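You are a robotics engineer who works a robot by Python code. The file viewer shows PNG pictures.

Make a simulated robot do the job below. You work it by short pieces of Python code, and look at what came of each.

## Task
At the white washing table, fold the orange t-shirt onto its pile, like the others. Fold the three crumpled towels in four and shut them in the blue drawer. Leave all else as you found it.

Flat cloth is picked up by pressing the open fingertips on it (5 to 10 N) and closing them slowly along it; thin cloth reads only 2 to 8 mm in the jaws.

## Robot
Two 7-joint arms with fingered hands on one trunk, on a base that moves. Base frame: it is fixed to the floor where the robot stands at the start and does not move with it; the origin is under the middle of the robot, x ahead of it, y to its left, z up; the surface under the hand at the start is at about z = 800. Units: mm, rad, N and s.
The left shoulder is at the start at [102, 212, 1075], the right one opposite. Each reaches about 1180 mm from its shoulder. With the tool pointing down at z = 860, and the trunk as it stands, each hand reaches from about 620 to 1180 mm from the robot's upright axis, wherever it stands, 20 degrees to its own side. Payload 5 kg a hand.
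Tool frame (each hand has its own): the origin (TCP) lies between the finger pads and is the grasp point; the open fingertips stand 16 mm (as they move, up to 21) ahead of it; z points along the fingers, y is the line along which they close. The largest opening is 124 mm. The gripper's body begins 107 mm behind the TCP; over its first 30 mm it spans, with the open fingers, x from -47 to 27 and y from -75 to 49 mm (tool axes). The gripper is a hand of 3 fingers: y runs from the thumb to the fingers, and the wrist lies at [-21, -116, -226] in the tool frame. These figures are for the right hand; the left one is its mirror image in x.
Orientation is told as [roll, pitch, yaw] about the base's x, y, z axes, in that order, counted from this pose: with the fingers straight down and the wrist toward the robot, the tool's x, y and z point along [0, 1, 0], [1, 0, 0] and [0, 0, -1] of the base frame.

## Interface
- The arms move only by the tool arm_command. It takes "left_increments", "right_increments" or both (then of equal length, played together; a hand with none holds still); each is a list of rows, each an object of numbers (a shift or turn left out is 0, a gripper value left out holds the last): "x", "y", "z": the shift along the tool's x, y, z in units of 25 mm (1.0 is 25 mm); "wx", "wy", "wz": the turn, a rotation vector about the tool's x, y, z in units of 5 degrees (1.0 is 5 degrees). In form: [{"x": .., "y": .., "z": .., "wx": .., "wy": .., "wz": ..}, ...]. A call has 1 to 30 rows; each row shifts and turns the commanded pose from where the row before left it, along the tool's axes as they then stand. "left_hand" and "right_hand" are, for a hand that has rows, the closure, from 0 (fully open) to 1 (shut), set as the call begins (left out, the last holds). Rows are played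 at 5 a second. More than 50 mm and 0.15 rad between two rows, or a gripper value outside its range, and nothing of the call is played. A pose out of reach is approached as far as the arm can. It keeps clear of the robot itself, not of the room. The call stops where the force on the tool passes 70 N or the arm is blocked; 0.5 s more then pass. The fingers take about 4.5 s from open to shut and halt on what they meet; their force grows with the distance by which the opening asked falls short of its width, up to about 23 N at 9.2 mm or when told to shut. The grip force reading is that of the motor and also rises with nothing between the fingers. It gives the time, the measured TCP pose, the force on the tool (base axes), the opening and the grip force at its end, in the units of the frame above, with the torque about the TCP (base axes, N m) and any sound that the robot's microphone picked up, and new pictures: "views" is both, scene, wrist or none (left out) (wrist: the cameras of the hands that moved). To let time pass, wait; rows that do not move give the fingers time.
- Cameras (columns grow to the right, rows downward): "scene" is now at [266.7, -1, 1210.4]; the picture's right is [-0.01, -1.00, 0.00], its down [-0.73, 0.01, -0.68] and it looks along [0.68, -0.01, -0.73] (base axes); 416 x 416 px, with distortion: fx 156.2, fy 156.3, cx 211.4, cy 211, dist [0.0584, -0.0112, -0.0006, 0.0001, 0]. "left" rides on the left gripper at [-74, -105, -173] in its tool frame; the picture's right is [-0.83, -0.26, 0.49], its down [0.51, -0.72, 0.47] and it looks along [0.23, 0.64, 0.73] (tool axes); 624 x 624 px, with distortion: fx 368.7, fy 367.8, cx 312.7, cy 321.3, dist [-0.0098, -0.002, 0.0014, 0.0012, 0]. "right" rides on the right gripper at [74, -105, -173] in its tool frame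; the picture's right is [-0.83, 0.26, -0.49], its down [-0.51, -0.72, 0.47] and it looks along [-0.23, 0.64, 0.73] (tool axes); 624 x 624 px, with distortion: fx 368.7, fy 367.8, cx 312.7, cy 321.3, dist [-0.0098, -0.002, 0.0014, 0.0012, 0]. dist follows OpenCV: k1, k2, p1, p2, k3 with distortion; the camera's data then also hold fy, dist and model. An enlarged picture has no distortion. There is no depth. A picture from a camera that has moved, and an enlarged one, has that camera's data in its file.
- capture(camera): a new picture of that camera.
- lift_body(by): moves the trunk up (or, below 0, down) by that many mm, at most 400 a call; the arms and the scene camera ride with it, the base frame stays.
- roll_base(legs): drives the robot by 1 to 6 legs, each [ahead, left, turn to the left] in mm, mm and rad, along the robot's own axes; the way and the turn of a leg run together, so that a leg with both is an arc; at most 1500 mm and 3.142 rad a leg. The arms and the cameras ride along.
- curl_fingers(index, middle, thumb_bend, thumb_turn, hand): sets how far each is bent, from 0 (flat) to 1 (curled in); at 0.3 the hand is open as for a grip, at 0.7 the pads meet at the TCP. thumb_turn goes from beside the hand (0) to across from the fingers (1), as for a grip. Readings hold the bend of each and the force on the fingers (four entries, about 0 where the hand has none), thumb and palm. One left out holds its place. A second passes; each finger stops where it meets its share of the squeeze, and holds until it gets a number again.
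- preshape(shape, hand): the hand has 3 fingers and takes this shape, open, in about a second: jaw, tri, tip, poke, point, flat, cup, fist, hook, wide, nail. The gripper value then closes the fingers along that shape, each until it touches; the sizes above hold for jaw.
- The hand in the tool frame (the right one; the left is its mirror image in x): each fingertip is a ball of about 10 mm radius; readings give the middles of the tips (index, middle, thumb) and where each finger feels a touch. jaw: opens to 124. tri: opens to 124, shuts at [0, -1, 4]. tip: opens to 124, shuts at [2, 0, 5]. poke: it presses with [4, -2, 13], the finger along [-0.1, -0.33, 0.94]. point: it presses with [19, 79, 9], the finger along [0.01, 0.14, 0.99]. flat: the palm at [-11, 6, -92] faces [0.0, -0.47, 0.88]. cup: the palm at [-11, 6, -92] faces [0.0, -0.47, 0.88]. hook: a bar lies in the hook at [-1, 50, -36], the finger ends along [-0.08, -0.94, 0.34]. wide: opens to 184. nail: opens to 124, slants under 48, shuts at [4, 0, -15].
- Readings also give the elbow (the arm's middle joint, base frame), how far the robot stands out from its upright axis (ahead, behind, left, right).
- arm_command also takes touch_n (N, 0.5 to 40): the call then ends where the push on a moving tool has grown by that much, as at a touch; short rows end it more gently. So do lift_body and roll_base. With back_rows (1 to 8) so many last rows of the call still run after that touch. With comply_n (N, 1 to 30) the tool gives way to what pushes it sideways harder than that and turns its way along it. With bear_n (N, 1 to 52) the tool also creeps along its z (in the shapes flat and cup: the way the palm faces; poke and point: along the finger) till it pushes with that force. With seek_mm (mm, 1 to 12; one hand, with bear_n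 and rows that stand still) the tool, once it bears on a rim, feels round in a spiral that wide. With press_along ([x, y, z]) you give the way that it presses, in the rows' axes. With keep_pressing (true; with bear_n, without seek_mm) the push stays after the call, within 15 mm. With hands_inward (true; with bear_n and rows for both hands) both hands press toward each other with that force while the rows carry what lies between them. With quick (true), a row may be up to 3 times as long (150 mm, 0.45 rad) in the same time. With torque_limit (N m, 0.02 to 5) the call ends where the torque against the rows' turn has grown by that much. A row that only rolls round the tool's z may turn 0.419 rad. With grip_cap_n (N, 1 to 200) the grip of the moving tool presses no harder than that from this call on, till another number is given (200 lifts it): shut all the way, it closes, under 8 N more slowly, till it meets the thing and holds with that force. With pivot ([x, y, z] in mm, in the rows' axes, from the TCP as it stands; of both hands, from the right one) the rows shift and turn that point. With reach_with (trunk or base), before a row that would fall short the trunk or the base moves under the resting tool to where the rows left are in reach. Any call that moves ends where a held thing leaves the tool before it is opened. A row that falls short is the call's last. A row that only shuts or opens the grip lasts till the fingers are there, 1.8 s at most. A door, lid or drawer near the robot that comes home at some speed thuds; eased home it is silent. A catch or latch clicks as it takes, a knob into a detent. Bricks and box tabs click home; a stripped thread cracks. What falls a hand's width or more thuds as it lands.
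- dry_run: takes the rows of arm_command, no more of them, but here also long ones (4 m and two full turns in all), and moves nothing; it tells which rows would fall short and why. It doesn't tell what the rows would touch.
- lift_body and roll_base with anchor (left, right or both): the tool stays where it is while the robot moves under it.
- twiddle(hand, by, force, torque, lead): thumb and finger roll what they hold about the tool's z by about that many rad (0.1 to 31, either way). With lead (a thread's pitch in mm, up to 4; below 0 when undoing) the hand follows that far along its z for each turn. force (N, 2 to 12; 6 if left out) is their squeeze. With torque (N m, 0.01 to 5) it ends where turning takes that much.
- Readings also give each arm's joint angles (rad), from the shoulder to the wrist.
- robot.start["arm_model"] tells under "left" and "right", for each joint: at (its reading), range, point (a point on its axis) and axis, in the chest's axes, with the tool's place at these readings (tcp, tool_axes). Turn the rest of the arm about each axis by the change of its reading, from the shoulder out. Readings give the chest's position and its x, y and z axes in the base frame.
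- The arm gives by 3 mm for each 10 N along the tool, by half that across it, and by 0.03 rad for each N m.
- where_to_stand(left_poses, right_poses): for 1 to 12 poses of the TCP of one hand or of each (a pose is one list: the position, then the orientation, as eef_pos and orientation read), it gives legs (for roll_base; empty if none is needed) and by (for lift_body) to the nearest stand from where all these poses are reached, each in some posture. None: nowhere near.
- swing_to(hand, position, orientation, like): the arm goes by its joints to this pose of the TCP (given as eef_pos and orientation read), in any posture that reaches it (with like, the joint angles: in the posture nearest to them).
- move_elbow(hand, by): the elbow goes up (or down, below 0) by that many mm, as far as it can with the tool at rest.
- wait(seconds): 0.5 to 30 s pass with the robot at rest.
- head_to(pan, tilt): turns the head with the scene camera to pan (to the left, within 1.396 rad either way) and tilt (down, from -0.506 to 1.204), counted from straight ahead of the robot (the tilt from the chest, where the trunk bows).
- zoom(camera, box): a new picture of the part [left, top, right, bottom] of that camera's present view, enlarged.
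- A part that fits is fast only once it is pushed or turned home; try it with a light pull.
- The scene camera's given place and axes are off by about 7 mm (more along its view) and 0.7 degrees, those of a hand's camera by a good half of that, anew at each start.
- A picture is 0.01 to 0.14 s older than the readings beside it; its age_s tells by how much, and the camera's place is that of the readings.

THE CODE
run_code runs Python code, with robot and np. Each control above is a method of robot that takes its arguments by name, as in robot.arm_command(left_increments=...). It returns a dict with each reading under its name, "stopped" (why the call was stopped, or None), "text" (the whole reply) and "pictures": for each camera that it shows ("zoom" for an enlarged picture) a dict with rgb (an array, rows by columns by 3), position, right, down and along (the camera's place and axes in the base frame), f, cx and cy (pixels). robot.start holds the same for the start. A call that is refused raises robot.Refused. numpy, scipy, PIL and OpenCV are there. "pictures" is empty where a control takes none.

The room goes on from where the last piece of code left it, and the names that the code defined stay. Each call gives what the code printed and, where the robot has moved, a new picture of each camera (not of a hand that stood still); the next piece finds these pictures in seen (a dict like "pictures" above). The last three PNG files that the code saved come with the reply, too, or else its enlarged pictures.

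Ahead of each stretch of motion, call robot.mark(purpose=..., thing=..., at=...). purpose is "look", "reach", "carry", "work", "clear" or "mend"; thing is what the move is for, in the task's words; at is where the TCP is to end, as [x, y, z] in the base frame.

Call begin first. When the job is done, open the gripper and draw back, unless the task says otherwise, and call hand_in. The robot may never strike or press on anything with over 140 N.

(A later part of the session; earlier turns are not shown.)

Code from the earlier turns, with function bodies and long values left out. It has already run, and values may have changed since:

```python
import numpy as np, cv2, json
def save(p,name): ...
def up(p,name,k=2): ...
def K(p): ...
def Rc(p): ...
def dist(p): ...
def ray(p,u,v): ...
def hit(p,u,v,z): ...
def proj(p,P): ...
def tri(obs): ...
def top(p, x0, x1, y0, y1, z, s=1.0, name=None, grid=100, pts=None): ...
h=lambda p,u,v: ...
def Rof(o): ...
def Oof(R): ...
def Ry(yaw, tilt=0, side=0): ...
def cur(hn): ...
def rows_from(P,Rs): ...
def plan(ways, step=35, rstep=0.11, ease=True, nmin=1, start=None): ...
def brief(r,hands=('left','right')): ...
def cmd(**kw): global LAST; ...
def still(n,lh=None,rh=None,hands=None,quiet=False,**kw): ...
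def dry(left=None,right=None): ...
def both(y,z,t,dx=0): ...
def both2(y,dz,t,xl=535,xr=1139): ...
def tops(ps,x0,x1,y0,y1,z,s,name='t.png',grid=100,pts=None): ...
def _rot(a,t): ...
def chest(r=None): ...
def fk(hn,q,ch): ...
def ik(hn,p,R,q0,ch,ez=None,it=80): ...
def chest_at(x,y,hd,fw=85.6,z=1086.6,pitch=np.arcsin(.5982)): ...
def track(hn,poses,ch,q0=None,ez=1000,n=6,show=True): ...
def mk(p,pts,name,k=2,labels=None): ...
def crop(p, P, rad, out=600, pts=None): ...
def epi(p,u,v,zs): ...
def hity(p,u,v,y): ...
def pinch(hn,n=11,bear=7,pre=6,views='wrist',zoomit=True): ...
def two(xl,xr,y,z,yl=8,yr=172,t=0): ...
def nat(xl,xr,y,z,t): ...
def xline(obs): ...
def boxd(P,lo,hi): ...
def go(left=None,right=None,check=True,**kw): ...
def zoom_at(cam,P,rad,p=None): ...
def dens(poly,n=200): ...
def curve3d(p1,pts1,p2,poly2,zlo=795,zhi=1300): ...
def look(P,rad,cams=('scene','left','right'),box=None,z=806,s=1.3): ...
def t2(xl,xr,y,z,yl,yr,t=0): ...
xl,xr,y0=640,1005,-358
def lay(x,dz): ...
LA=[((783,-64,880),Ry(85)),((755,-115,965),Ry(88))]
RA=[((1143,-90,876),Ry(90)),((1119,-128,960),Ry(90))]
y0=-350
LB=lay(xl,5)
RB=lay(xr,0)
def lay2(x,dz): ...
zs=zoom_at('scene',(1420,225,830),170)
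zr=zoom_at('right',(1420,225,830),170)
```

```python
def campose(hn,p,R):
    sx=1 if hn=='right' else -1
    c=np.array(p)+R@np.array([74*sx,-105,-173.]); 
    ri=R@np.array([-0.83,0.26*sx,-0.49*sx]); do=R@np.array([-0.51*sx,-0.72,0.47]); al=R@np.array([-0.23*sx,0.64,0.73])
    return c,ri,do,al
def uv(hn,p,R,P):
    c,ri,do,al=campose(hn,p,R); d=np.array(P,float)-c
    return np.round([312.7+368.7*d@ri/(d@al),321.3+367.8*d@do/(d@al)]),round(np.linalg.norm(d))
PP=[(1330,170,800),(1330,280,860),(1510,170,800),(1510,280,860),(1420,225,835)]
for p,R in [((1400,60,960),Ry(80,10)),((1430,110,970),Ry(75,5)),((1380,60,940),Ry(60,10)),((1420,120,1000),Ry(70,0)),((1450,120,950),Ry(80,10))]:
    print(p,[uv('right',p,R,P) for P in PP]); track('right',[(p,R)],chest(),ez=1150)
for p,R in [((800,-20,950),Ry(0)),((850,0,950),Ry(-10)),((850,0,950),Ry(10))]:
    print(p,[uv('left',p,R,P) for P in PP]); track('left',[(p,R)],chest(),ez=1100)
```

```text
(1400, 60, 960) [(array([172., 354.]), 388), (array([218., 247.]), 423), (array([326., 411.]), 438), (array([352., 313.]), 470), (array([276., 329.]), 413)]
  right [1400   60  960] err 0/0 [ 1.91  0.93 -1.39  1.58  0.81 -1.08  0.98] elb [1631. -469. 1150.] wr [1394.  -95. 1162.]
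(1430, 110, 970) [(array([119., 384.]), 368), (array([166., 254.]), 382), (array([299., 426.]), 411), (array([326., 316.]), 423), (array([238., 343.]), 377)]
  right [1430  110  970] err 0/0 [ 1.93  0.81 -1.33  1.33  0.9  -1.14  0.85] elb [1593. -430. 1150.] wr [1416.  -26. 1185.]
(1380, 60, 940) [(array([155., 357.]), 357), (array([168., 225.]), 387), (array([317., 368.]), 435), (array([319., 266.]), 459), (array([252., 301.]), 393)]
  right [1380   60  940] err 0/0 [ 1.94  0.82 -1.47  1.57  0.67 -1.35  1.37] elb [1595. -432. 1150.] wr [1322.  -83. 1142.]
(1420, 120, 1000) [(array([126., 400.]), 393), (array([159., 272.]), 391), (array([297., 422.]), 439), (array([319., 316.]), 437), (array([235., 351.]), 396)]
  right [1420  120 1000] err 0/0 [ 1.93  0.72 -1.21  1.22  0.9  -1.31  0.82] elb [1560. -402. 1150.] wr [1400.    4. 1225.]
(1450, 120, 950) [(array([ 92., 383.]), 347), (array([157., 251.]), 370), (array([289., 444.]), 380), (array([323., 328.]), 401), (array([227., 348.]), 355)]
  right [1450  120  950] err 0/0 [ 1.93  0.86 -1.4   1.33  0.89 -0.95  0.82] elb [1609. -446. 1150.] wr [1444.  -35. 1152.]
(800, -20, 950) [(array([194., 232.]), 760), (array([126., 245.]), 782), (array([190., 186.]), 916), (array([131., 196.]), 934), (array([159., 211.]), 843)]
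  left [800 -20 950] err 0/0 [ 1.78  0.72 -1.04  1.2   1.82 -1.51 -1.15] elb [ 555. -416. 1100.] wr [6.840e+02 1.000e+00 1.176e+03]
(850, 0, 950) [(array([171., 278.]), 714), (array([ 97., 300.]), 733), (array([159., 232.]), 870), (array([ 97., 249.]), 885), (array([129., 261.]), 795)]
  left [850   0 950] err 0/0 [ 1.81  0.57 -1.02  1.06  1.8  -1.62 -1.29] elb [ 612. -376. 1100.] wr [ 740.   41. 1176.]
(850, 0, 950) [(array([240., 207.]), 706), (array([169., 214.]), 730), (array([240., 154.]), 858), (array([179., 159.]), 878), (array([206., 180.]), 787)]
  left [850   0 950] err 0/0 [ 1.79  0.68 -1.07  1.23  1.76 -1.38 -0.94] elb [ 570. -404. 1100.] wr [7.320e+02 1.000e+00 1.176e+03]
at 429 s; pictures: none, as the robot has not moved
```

```python
robot.mark(purpose='reach',thing='purple towel',at=[1420,100,965])
r=go(left=[((740,-100,950),Ry(40)),((810,-30,950),Ry(0))],right=[((1220,-20,985),Ry(82,4)),((1420,100,965),Ry(76,8))],rh=0.5,step=40,views='both')
zr=zoom_at('right',(1420,225,830),150); up(zr,'a.png',2)
zl=zoom_at('left',(1420,225,830),150); up(zl,'b.png',2)
zs=zoom_at('scene',(1420,225,830),150); up(zs,'c.png',2)
```

```text
t=432.3 stopped=None
 left pos [810.8, -31.1, 951.1] ori [0.004, -0.003, 0.0] F [-0.6, 0.4, -0.2] w 51.4 grip 0.0 ff [0.1, 0.0, 0.0, 0.1, 0.0, 0.0]
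    q [1.82, 0.75, -1.14, 1.25, 1.89, -1.44, -1.13] elbow [541.9, -422.1, 1114.9]
 right pos [1419.7, 101.6, 966.6] ori [0.0, -0.138, 1.332] F [-0.2, -0.9, -0.3] w 60.3 grip 0.1 ff [0.0, 0.1, 0.0, 0.0, 0.1, 0.1]
    q [2.05, 0.86, -1.57, 1.4, 0.92, -1.03, 0.98] elbow [1606.8, -440.0, 1187.0]
 left joints allow a turn about the tool's z of: [1.92, -4.014] | right joints allow a turn about the tool's z of: [2.094, -1.92]
at 432 s; pictures: scene, right, left, a.png, b.png, c.png
```

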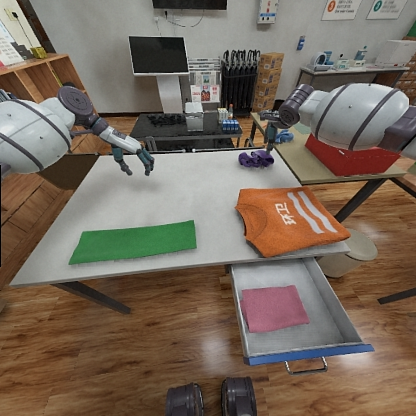

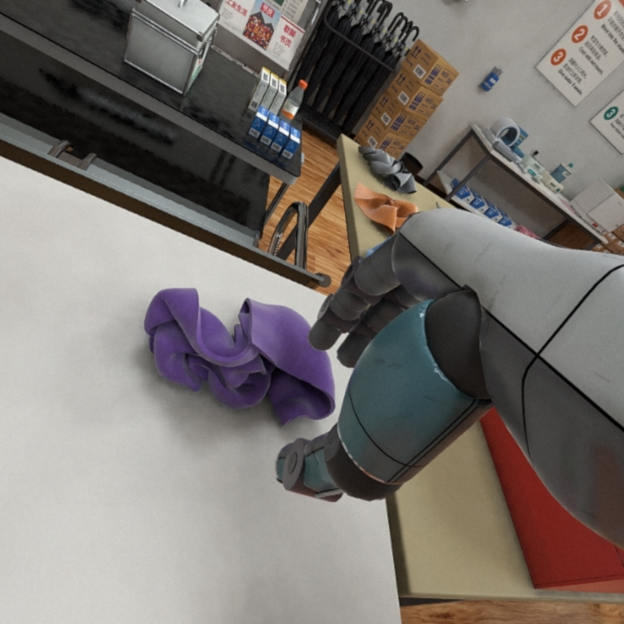

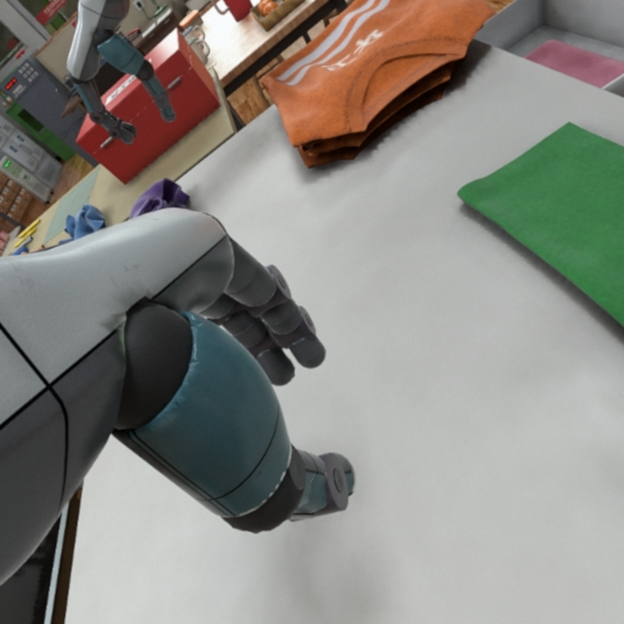

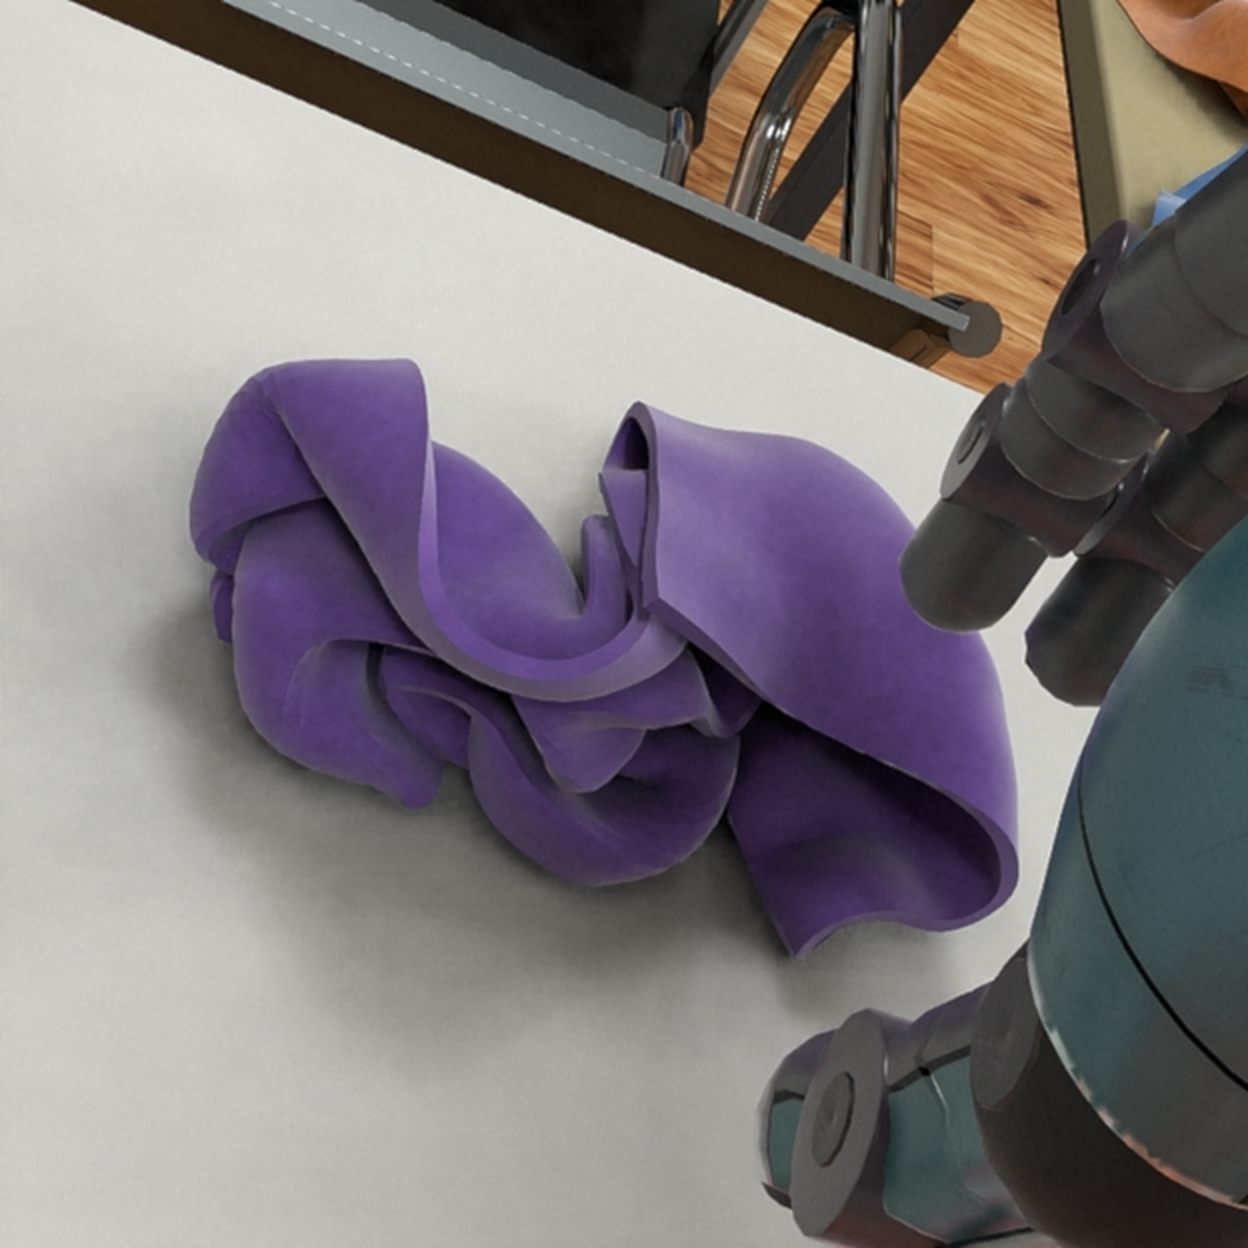

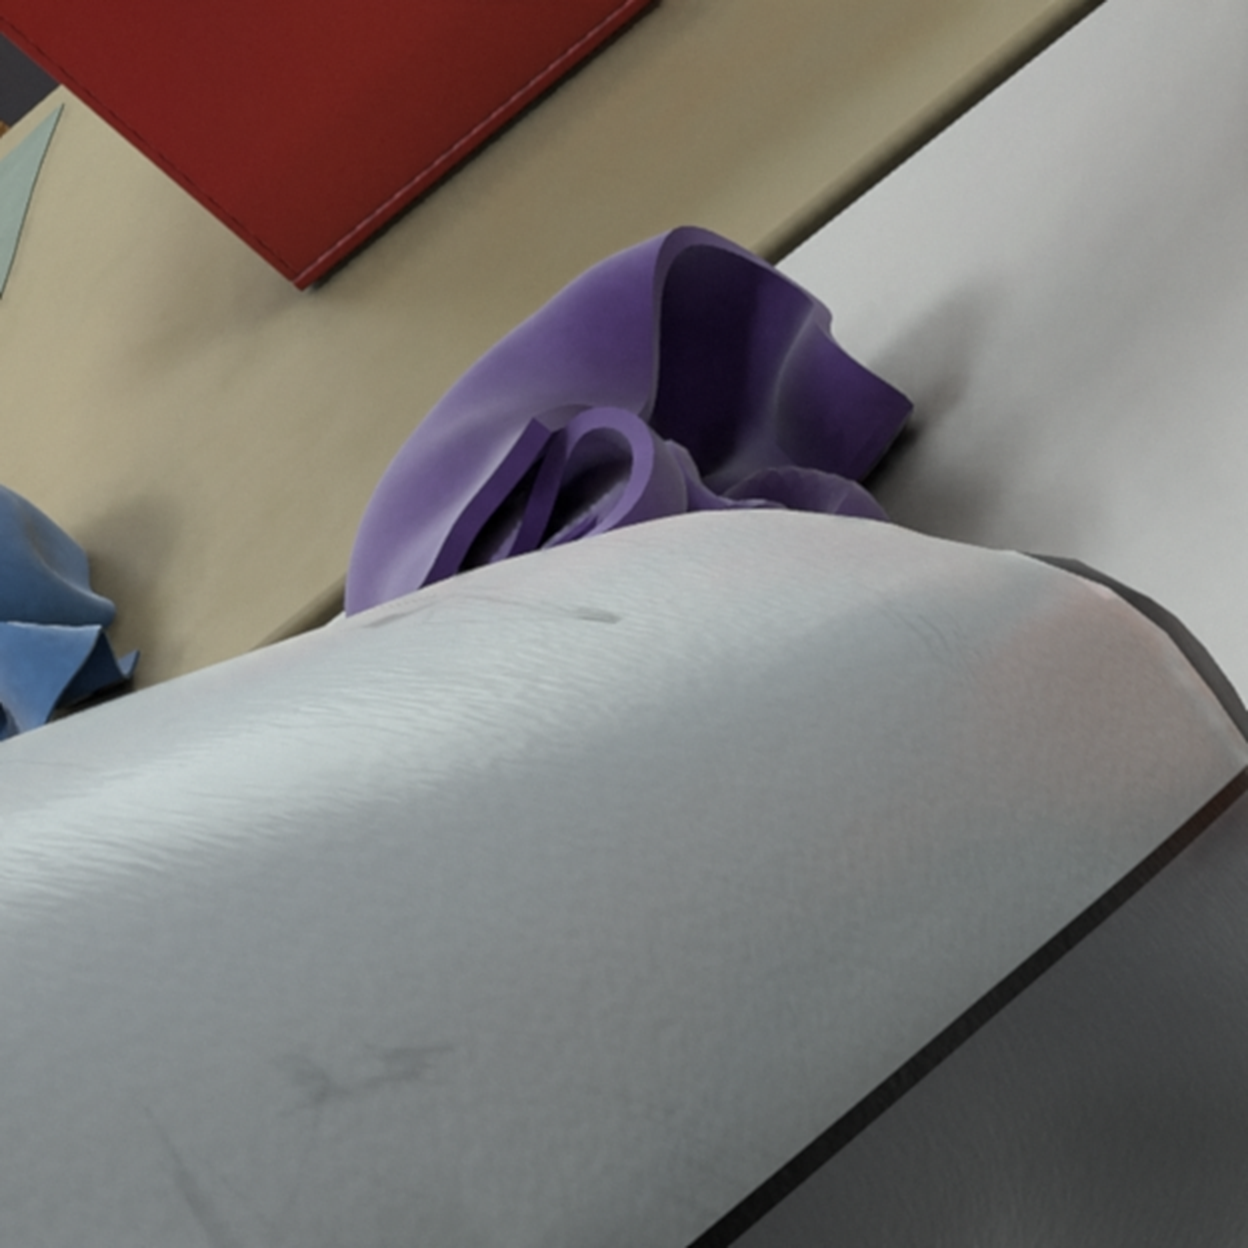

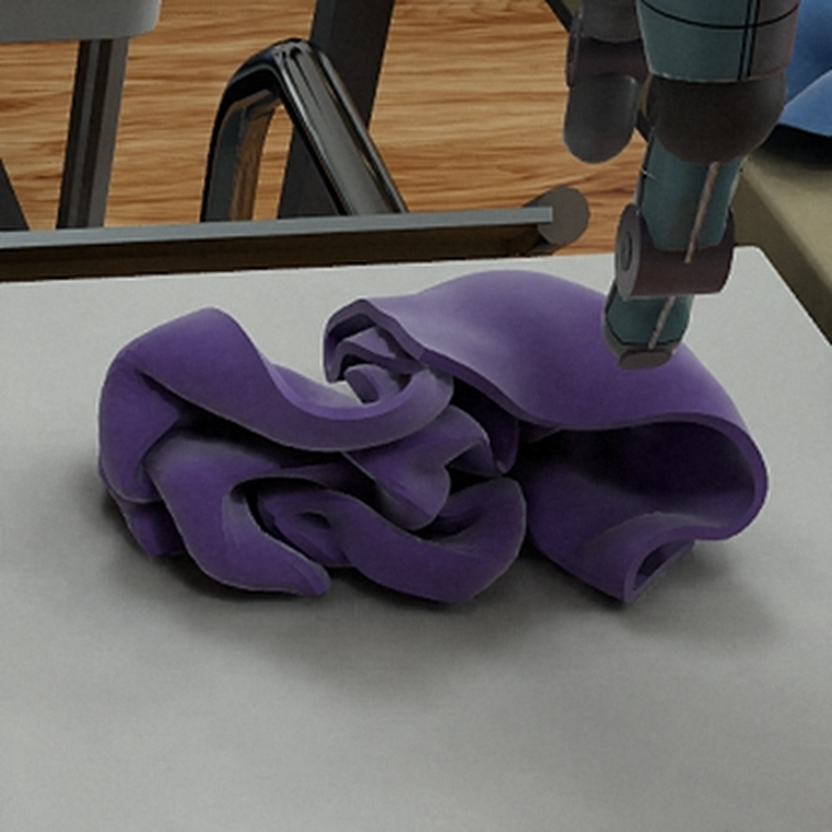

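```python
pts={'A':[(zr,657,603),(zl,541,420),(zs,425,352)],
 'back':[(zr,641,403),(zs,362,300)],
 'loop':[(zr,1016,868),(zs,767,485)],
 'fold':[(zr,797,957),(zl,913,406),(zs,628,602)],
 'mid':[(zr,770,703),(zs,535,421)],
 'top':[(zr,960,790),(zl,680,228),(zs,715,418)]}
for k,v in pts.items():
    print(k,tri([h(*o) for o in v]))
```

```text
A (array([1408.07070284,  195.93070275,  874.39089829]), array([2.6, 3.7, 6. ]))
back (array([1415.33205502,  289.17539431,  836.26464443]), array([2.6, 2.6]))
loop (array([1538.51355689,  202.50749867,  812.07365758]), array([3.2, 3.2]))
fold (array([1481.80621663,  164.75542694,  800.83367897]), array([3.4, 3.3, 5.8]))
mid (array([1457.46081013,  215.82260571,  830.61596107]), array([0.8, 0.8]))
top (array([1495.83934189,  180.2246719 ,  857.40871862]), array([7.5, 4. , 6.5]))
at 432 s; pictures: none, as the robot has not moved
```

```python
print(tri([h(*o) for o in pts['A'][:2]]), tri([h(*o) for o in pts['fold'][:2]]))
zr2=zoom_at('right',(1440,205,860),75); up(zr2,'a.png',2)
zl2=zoom_at('left',(1440,205,860),75); up(zl2,'b.png',2)
zs2=zoom_at('scene',(1440,205,860),90); up(zs2,'c.png',2)
```

```text
(array([1409.35533247,  196.35725671,  877.46652717]), array([0.6, 0.6])) (array([1481.96335656,  164.957165  ,  804.64869773]), array([1.2, 1.2]))
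at 432 s; pictures: a.png, b.png, c.png
```

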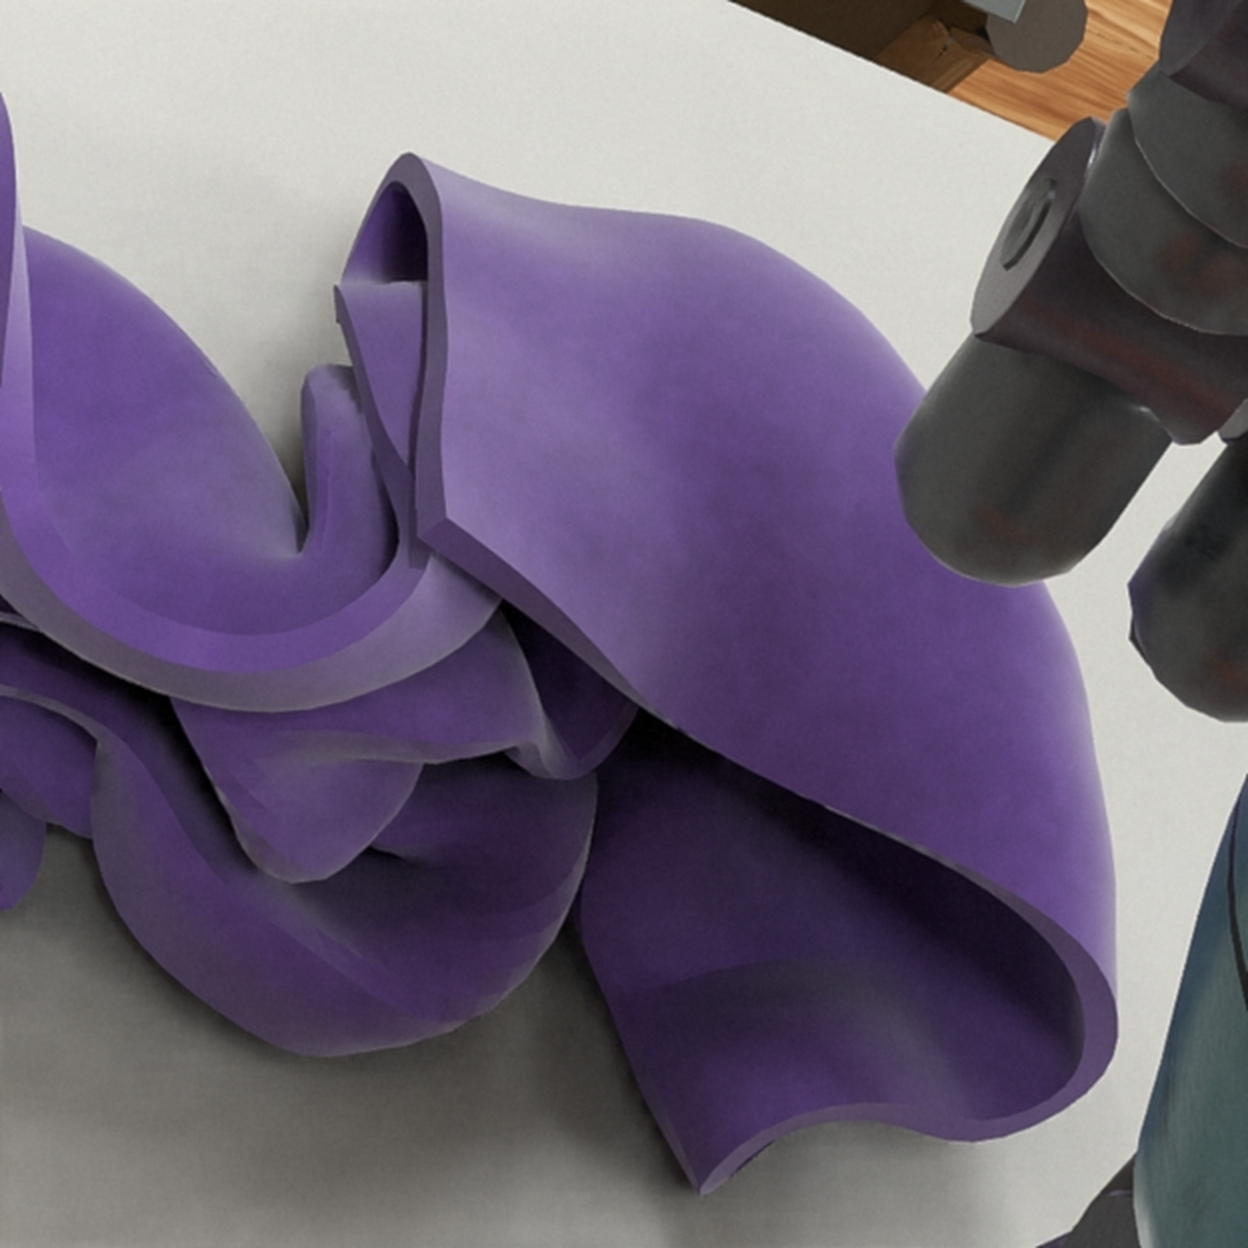

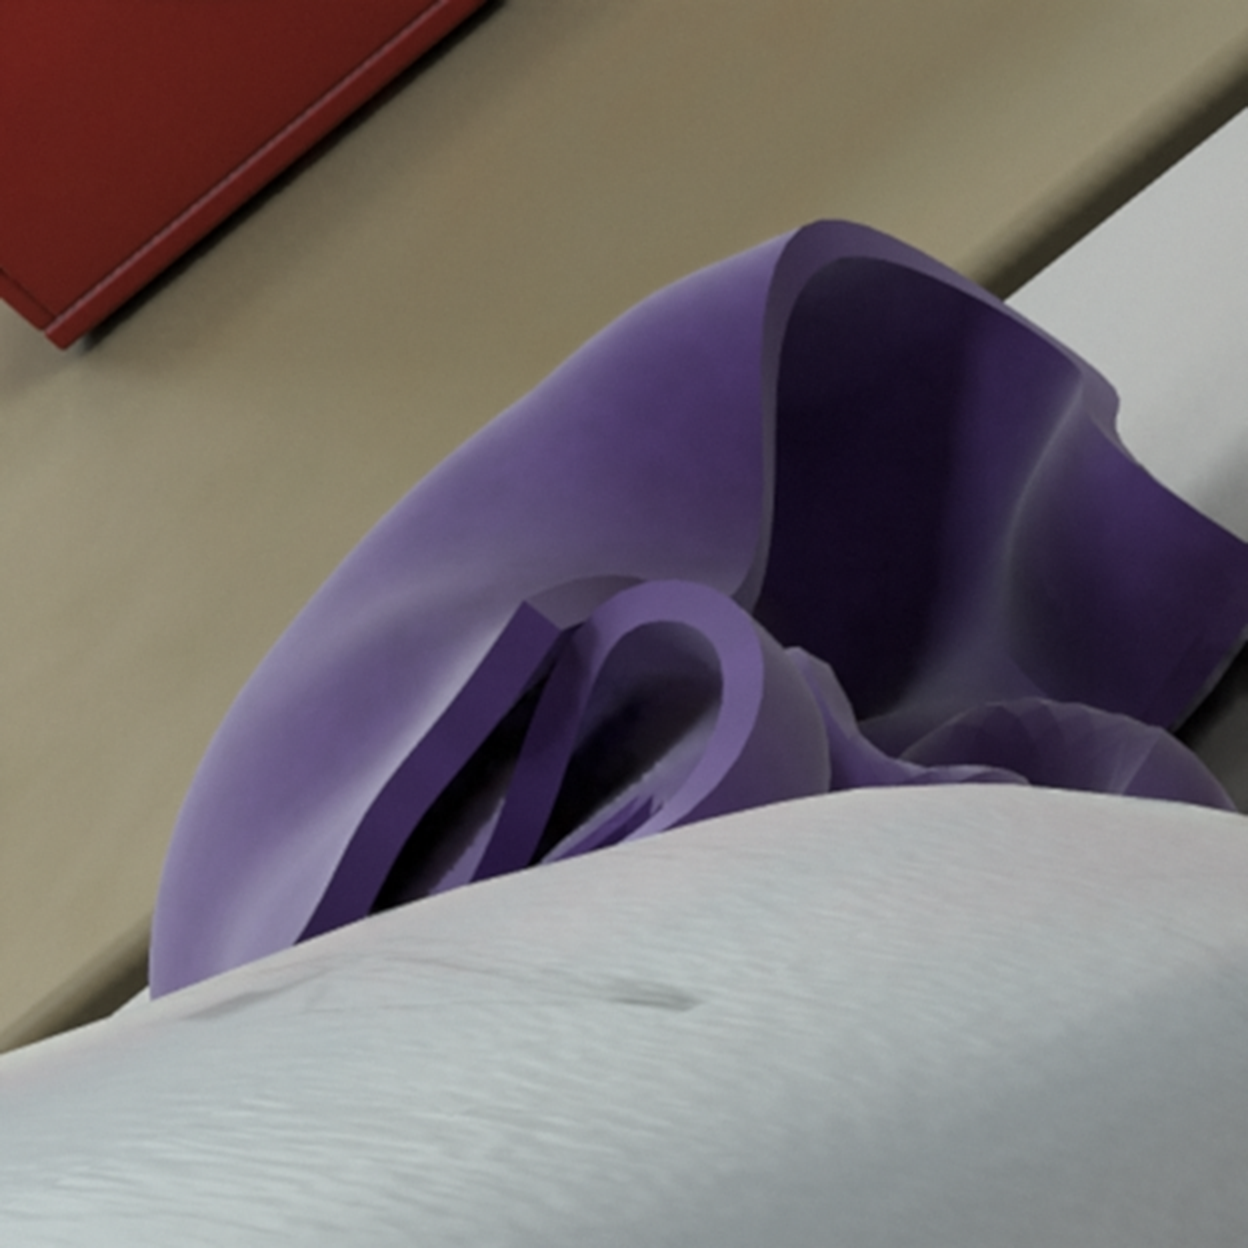

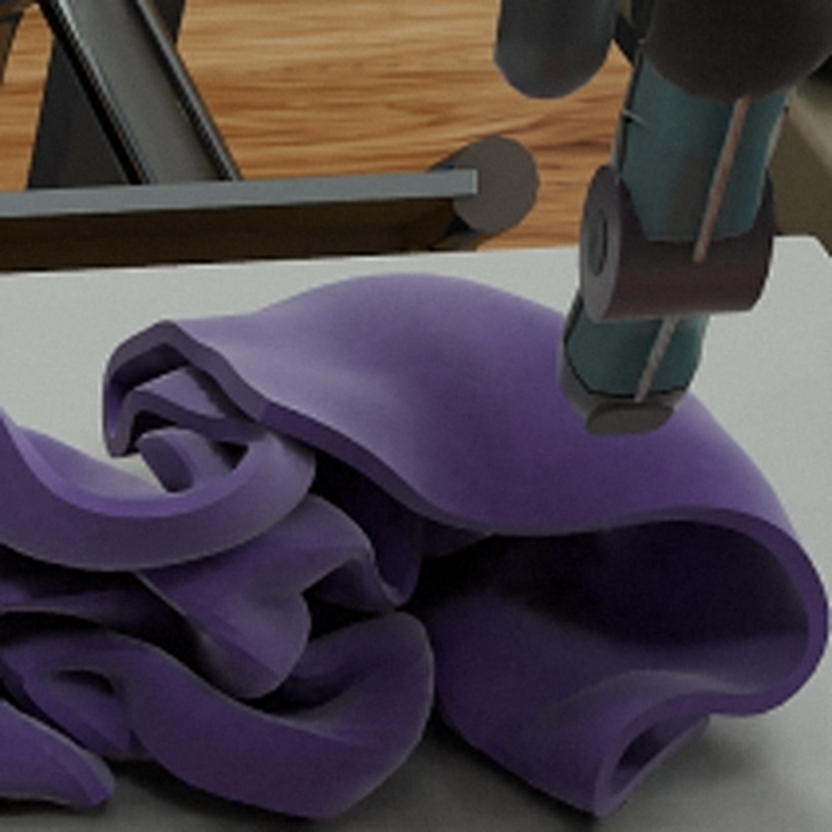

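```python
H=lambda L:[(u/2,v/2) for u,v in L]
e1r=[(447,520),(520,575),(600,655),(660,712),(750,765),(850,815),(950,865),(1040,915),(1100,970),(1115,1040),(1060,1112),(970,1140),(870,1105),(780,1128),(705,1192)]
e1l=[(527,600),(580,578),(640,578),(730,595),(760,550),(762,420),(765,300),(790,240),(830,220),(900,238),(1000,298),(1080,358),(1117,400),(1120,450),(1180,505),(1248,550)]
e1s=[(268,403),(330,425),(390,470),(440,515),(500,532),(600,528),(680,508),(760,515),(815,565),(826,630),(800,695),(750,716),(690,694),(630,712),(602,760),(598,812)]
curve3d(zr2,H(e1r),zl2,H(e1l))
print()
# correct the scene camera with the two sharp points
Pa=np.array([1409.4,196.4,877.5]); Pf=np.array([1482,165,804.6])
print(proj(zs2,Pa)*2,(268,403),proj(zs2,Pf)*2,(598,812))
```

```text
(223.5, 260.0) [([1409.0, 196.0, 879.0], 0.0)]
(260.0, 287.5) [([1421.0, 196.0, 873.0], 0.1)]
(300.0, 327.5) [([1436.0, 197.0, 863.0], 0.1)]
(330.0, 356.0) [([1448.0, 199.0, 854.0], 0.1)]
(375.0, 382.5) [([1464.0, 200.0, 848.0], 0.1)]
(425.0, 407.5) [([1476.0, 195.0, 851.0], 0.0)]
(475.0, 432.5) [([1487.0, 188.0, 858.0], 0.0)]
(520.0, 457.5) [([1499.0, 184.0, 859.0], 0.0)]
(550.0, 485.0) [([1510.0, 181.0, 855.0], 0.0)]
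(557.5, 520.0) [([1520.0, 179.0, 844.0], 0.1)]
(530.0, 556.0) [([1521.0, 176.0, 829.0], 0.0)]
(485.0, 570.0) [([1510.0, 172.0, 824.0], 0.0)]
(435.0, 552.5) [([1486.0, 164.0, 839.0], 0.0), ([1497.0, 173.0, 821.0], 1.5)]
(390.0, 564.0) [([1477.0, 160.0, 835.0], 0.0), ([1482.0, 166.0, 824.0], 0.0)]
(352.5, 596.0) [([1467.0, 153.0, 835.0], 3.7), ([1480.0, 163.0, 810.0], 0.2)]

[[294.81719973 359.27109219]] (268, 403) [[620.99247702 769.4769918 ]] (598, 812)
at 432 s; pictures: none, as the robot has not moved
```

```python
zs2c=dict(zs2); zs2c['cx']=zs2['cx']-12.5; zs2c['cy']=zs2['cy']+21.5
for k,a,b in [('A',(447,520),(268,403)),('back',(410,155),(168,322)),('lobe1',(565,777),(395,607)),('lobe1top',(505,615),(318,495)),('lobe2',(592,780),(418,616)),('lobe3',(300,881),(250,696)),('band',(495,603),(312,470)),('lobe2low',(330,1055),(315,817)),('hump',(850,1103),(680,694))]:
    print(k,tri([h(zr2,*a),h(zs2c,*b)]))
e2r=[(447,520),(445,420),(446,330),(440,230),(410,155)]
e2s=[(268,403),(235,375),(205,345),(168,322),(130,340),(105,375),(105,430)]
curve3d(zr2,H(e2r),zs2c,H(e2s))
```

```text
A (array([1409.65100387,  197.49973087,  876.88072833]), array([0.2, 0.2]))
back (array([1408.46552196,  264.68957689,  859.25562547]), array([3.9, 3.9]))
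lobe1 (array([1447.53654265,  203.67832314,  828.53359915]), array([0., 0.]))
lobe1top (array([1427.81801542,  207.18064186,  851.63468921]), array([0.1, 0.1]))
lobe2 (array([1454.03210587,  207.78776207,  823.72149379]), array([0.6, 0.6]))
lobe3 (array([1414.92167148,  181.9324418 ,  823.92287162]), array([1.9, 1.9]))
band (array([1423.04323039,  201.73443321,  860.16626237]), array([0.1, 0.1]))
lobe2low (array([1429.6955038 ,  172.90814691,  801.8802222 ]), array([1.3, 1.3]))
hump (array([1493.04201656,  171.07783548,  826.04306214]), array([1.7, 1.7]))
(223.5, 260.0) [([1410.0, 198.0, 877.0], 0.2)]
(222.5, 210.0) [([1410.0, 215.0, 872.0], 0.0)]
(223.0, 165.0) [([1409.0, 231.0, 870.0], 0.0)]
(220.0, 115.0) [([1409.0, 252.0, 864.0], 0.0)]
(205.0, 77.5) [([1414.0, 294.0, 833.0], 0.0), ([1414.0, 295.0, 832.0], 0.0), ([1417.0, 305.0, 823.0], 0.0)]
at 432 s; pictures: none, as the robot has not moved
```

```python
G=np.array([1461,220,848.]); RG=Ry(90,40); zt=RG[:,2]
print(zt)
track('right',[((1445,150,925),Ry(85,28)),(G-45*zt,RG),(G,RG)],chest(),ez=1170)
robot.mark(purpose='reach',thing='purple towel',at=G.tolist())
r=go(right=[((1445,150,925),Ry(85,28)),(G-45*zt,RG)],rh=0.65,step=22,views='both')
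print(r['right_fingertips'])
zr3=zoom_at('right',(1455,200,850),75); 
zl3=zoom_at('left',(1455,200,850),90)
tips=np.array(r['right_fingertips'])
P=[G+RG@t for t in tips]+[G]
mk(zr3,P,'a.png',labels=['i','m','t','G']); mk(zl3,P,'b.png',labels=['i','m','t','G']);
```

```text
[ 1.42727521e-16  6.42787610e-01 -7.66044443e-01]
  right [1445  150  925] err 0/0 [ 2.02  0.89 -1.74  1.38  0.44 -0.59  1.32] elb [1620. -455. 1170.] wr [1448.  -59. 1070.]
  right [1461.  191.  882.] err 0/0 [ 2.05  0.81 -2.02  1.2  -0.36 -0.41  2.21] elb [1593. -428. 1170.] wr [1482.  -43.  981.]
  right [1461.  220.  848.] err 0/0 [ 2.07  0.68 -2.21  1.03 -0.54 -0.41  2.57] elb [1547. -391. 1170.] wr [1482.  -14.  946.]
t=434.6 stopped=None
 right pos [1460.5, 191.6, 883.0] ori [-0.004, -0.7, 1.572] F [-0.1, -0.5, -0.2] w 42.6 grip 0.0 ff [0.0, 0.0, 0.0, 0.0, 0.0, 0.0]
    q [1.65, 0.83, -1.3, 1.2, -0.04, -0.35, 1.42] elbow [1599.1, -461.8, 1061.1]
 right joints allow a turn about the tool's z of: [2.793, -1.745]
[[7.9, 30.4, 4.6], [-15.1, 32.7, 5.1], [1.0, -33.4, 4.4]]
at 435 s; pictures: scene, right, a.png, b.png
```

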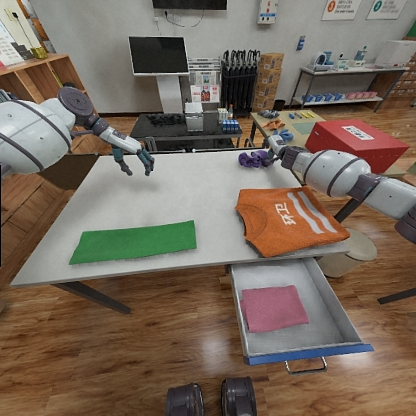

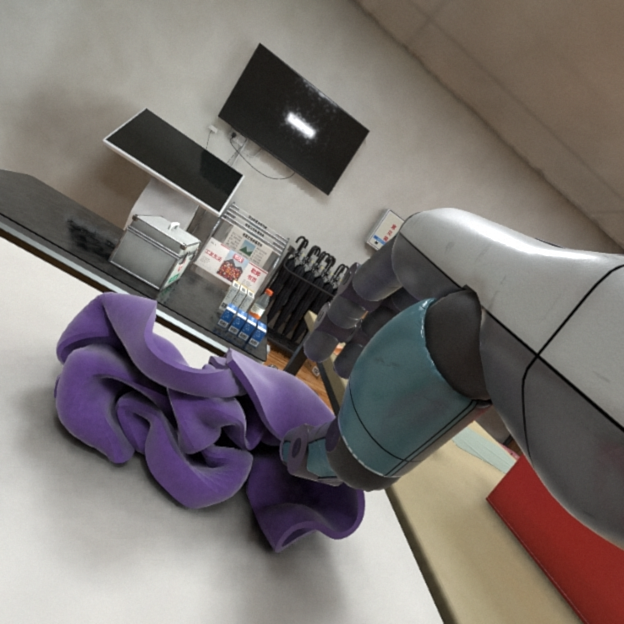

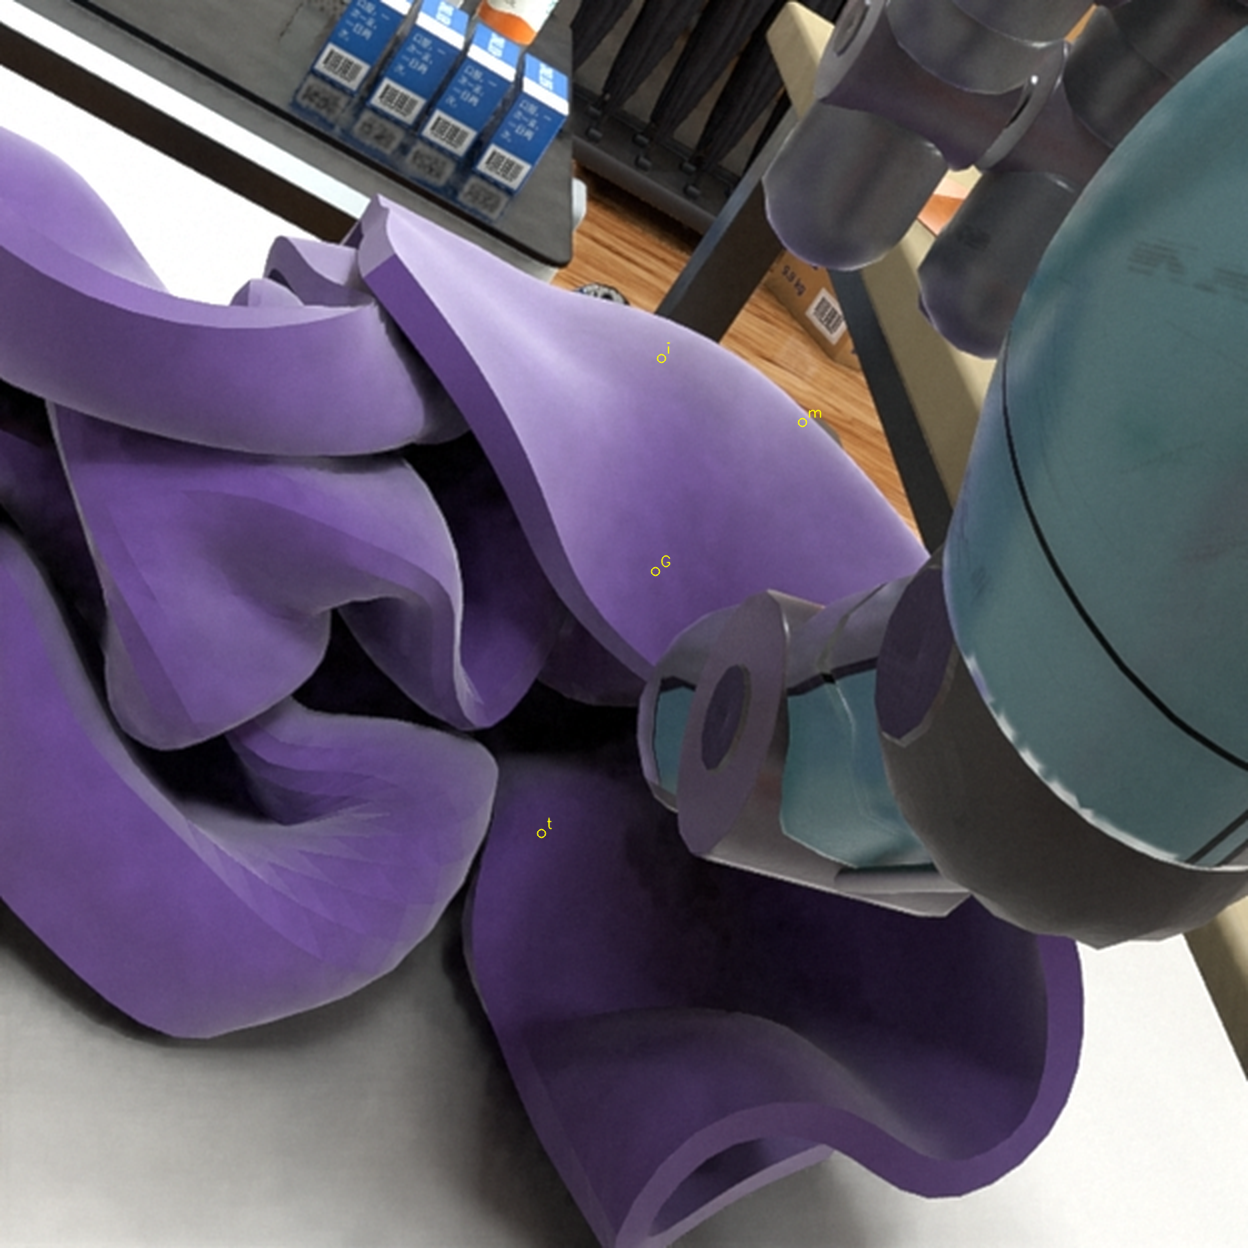

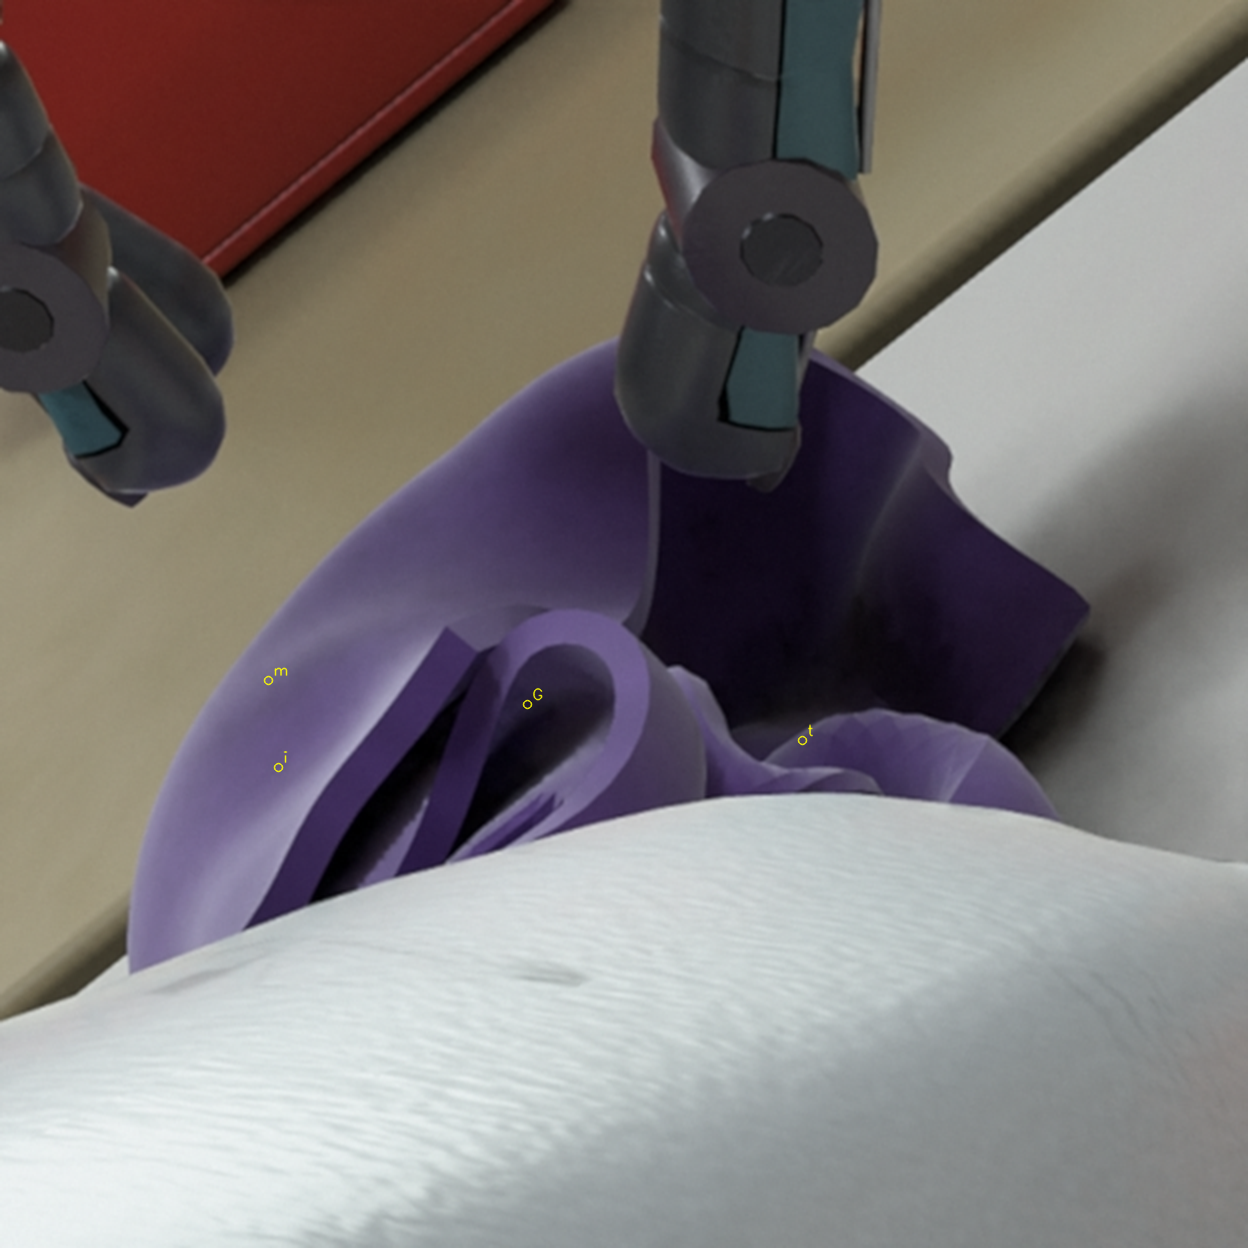

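```python
G=np.array([1464,220,848.])
robot.mark(purpose='reach',thing='purple towel',at=G.tolist())
r=go(right=[(G,RG)],step=12)
zr3=zoom_at('right',(1455,200,850),75); up(zr3,'a.png',1)
r=still(10,rh=1)
zr4=zoom_at('right',(1455,200,850),75); up(zr4,'b.png',1)
zl4=zoom_at('left',(1455,200,850),90); up(zl4,'c.png',1)
```

```text
t=436.2 stopped=None
 right pos [1464.0, 220.1, 849.0] ori [-0.004, -0.7, 1.572] F [-0.4, -0.8, -0.2] w 42.8 grip 0.0 ff [0.1, 0.0, 0.0, 0.1, 0.0, 0.0]
    q [1.62, 0.74, -1.26, 1.03, -0.12, -0.26, 1.46] elbow [1566.0, -439.0, 1040.0]
 right joints allow a turn about the tool's z of: [2.269, -1.222]
t=440.7 stopped=None
 right pos [1464.4, 219.9, 849.2] ori [-0.004, -0.7, 1.572] F [-0.3, -0.5, 0.1] w 0.0 grip 23.1 ff [0.1, 0.0, 0.0, 0.1, 0.0, 0.1]
    q [1.62, 0.74, -1.26, 1.03, -0.12, -0.26, 1.46] elbow [1566.0, -439.0, 1040.0]
 right joints allow a turn about the tool's z of: [2.269, -1.222]
at 441 s; pictures: scene, right, a.png, b.png, c.png
```

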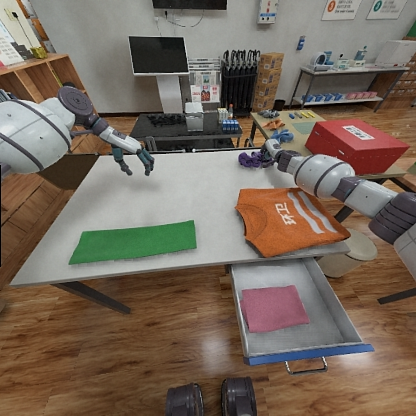

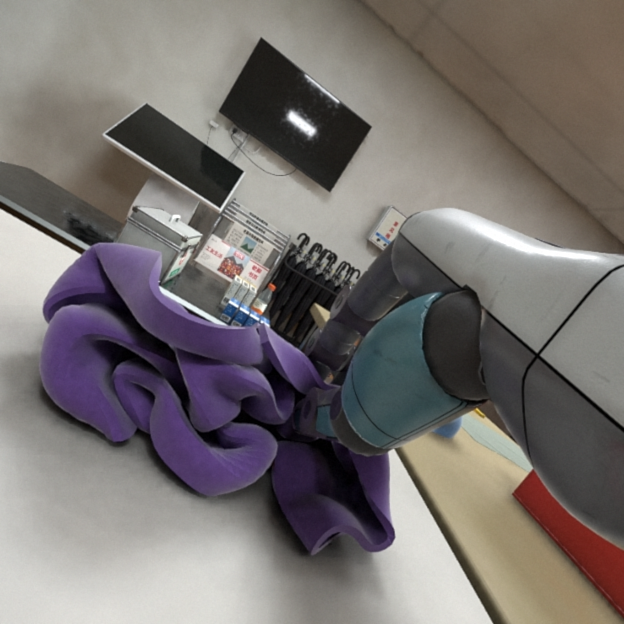

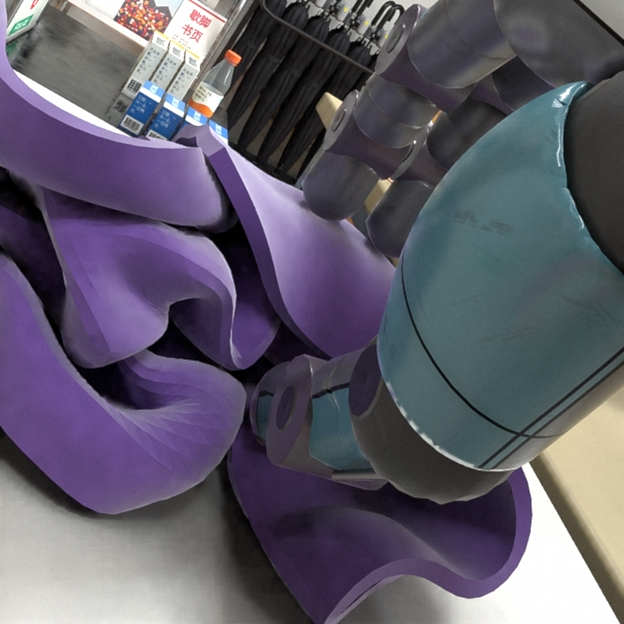

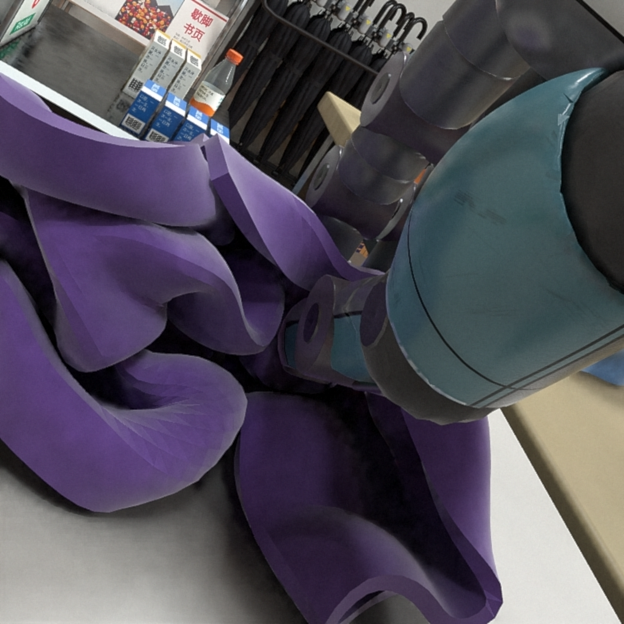

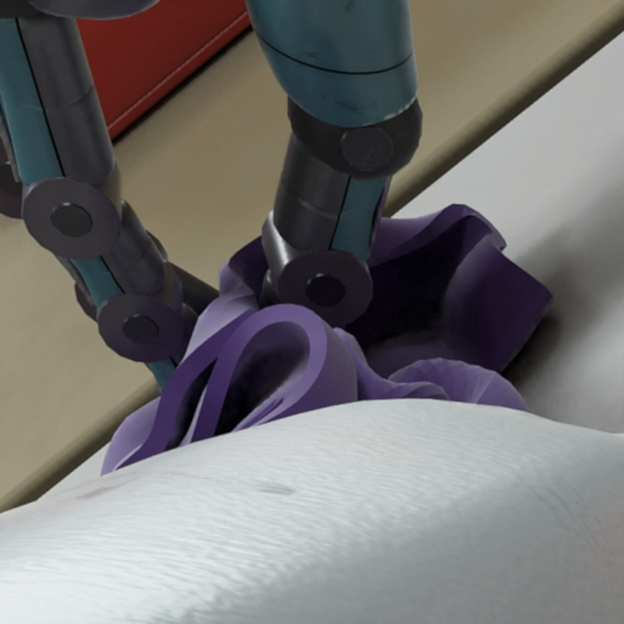

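```python
W=[((1450,195,960),Ry(90,40)),((1380,150,1150),Ry(92,42)),((1230,90,1270),Ry(96,45)),((1080,50,1295),Ry(100,48))]
track('right',W,chest(),ez=1150); dry(right=W)
robot.mark(purpose='carry',thing='purple towel',at=[1080,50,1295])
r=go(right=W[:1],step=22,quiet=True)
zs=zoom_at('scene',(1430,200,880),150); up(zs,'a.png',1)
m=(zs['rgb'][:,:,2].astype(int)-zs['rgb'][:,:,1]>25); print('purple top row',np.where(m.sum(1)>5)[0].min(), proj(zs,r['right_eef_pos']))
```

```text
right [1450  195  960] err 0/0 [ 1.95  0.87 -1.65  1.27  0.06 -0.41  1.57] elb [1612. -448. 1150.] wr [1471.  -39. 1058.]
  right [1380  150 1150] err 0/0 [ 1.89  0.9  -1.19  1.54  0.47 -0.7   0.96] elb [1625. -462. 1150.] wr [1409.  -86. 1240.]
  right [1230   90 1270] err 0/0 [ 1.9   0.75 -0.99  1.73  0.46 -1.01  0.89] elb [1572. -412. 1150.] wr [1276. -148. 1347.]
  right [1080   50 1295] err 0/0 [ 1.93  0.55 -1.    1.8   0.32 -1.15  0.97] elb [1494. -360. 1150.] wr [1143. -188. 1360.]
every row is in reach
right fingertips at the last pose, as now bent (base frame): [[1072.0, 59.0, 1300.0], [1096.0, 62.0, 1299.0], [1084.0, 44.0, 1282.0]]
purple top row 83 [[276.37868254  84.33968636]]
at 443 s; pictures: scene, right, a.png
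```

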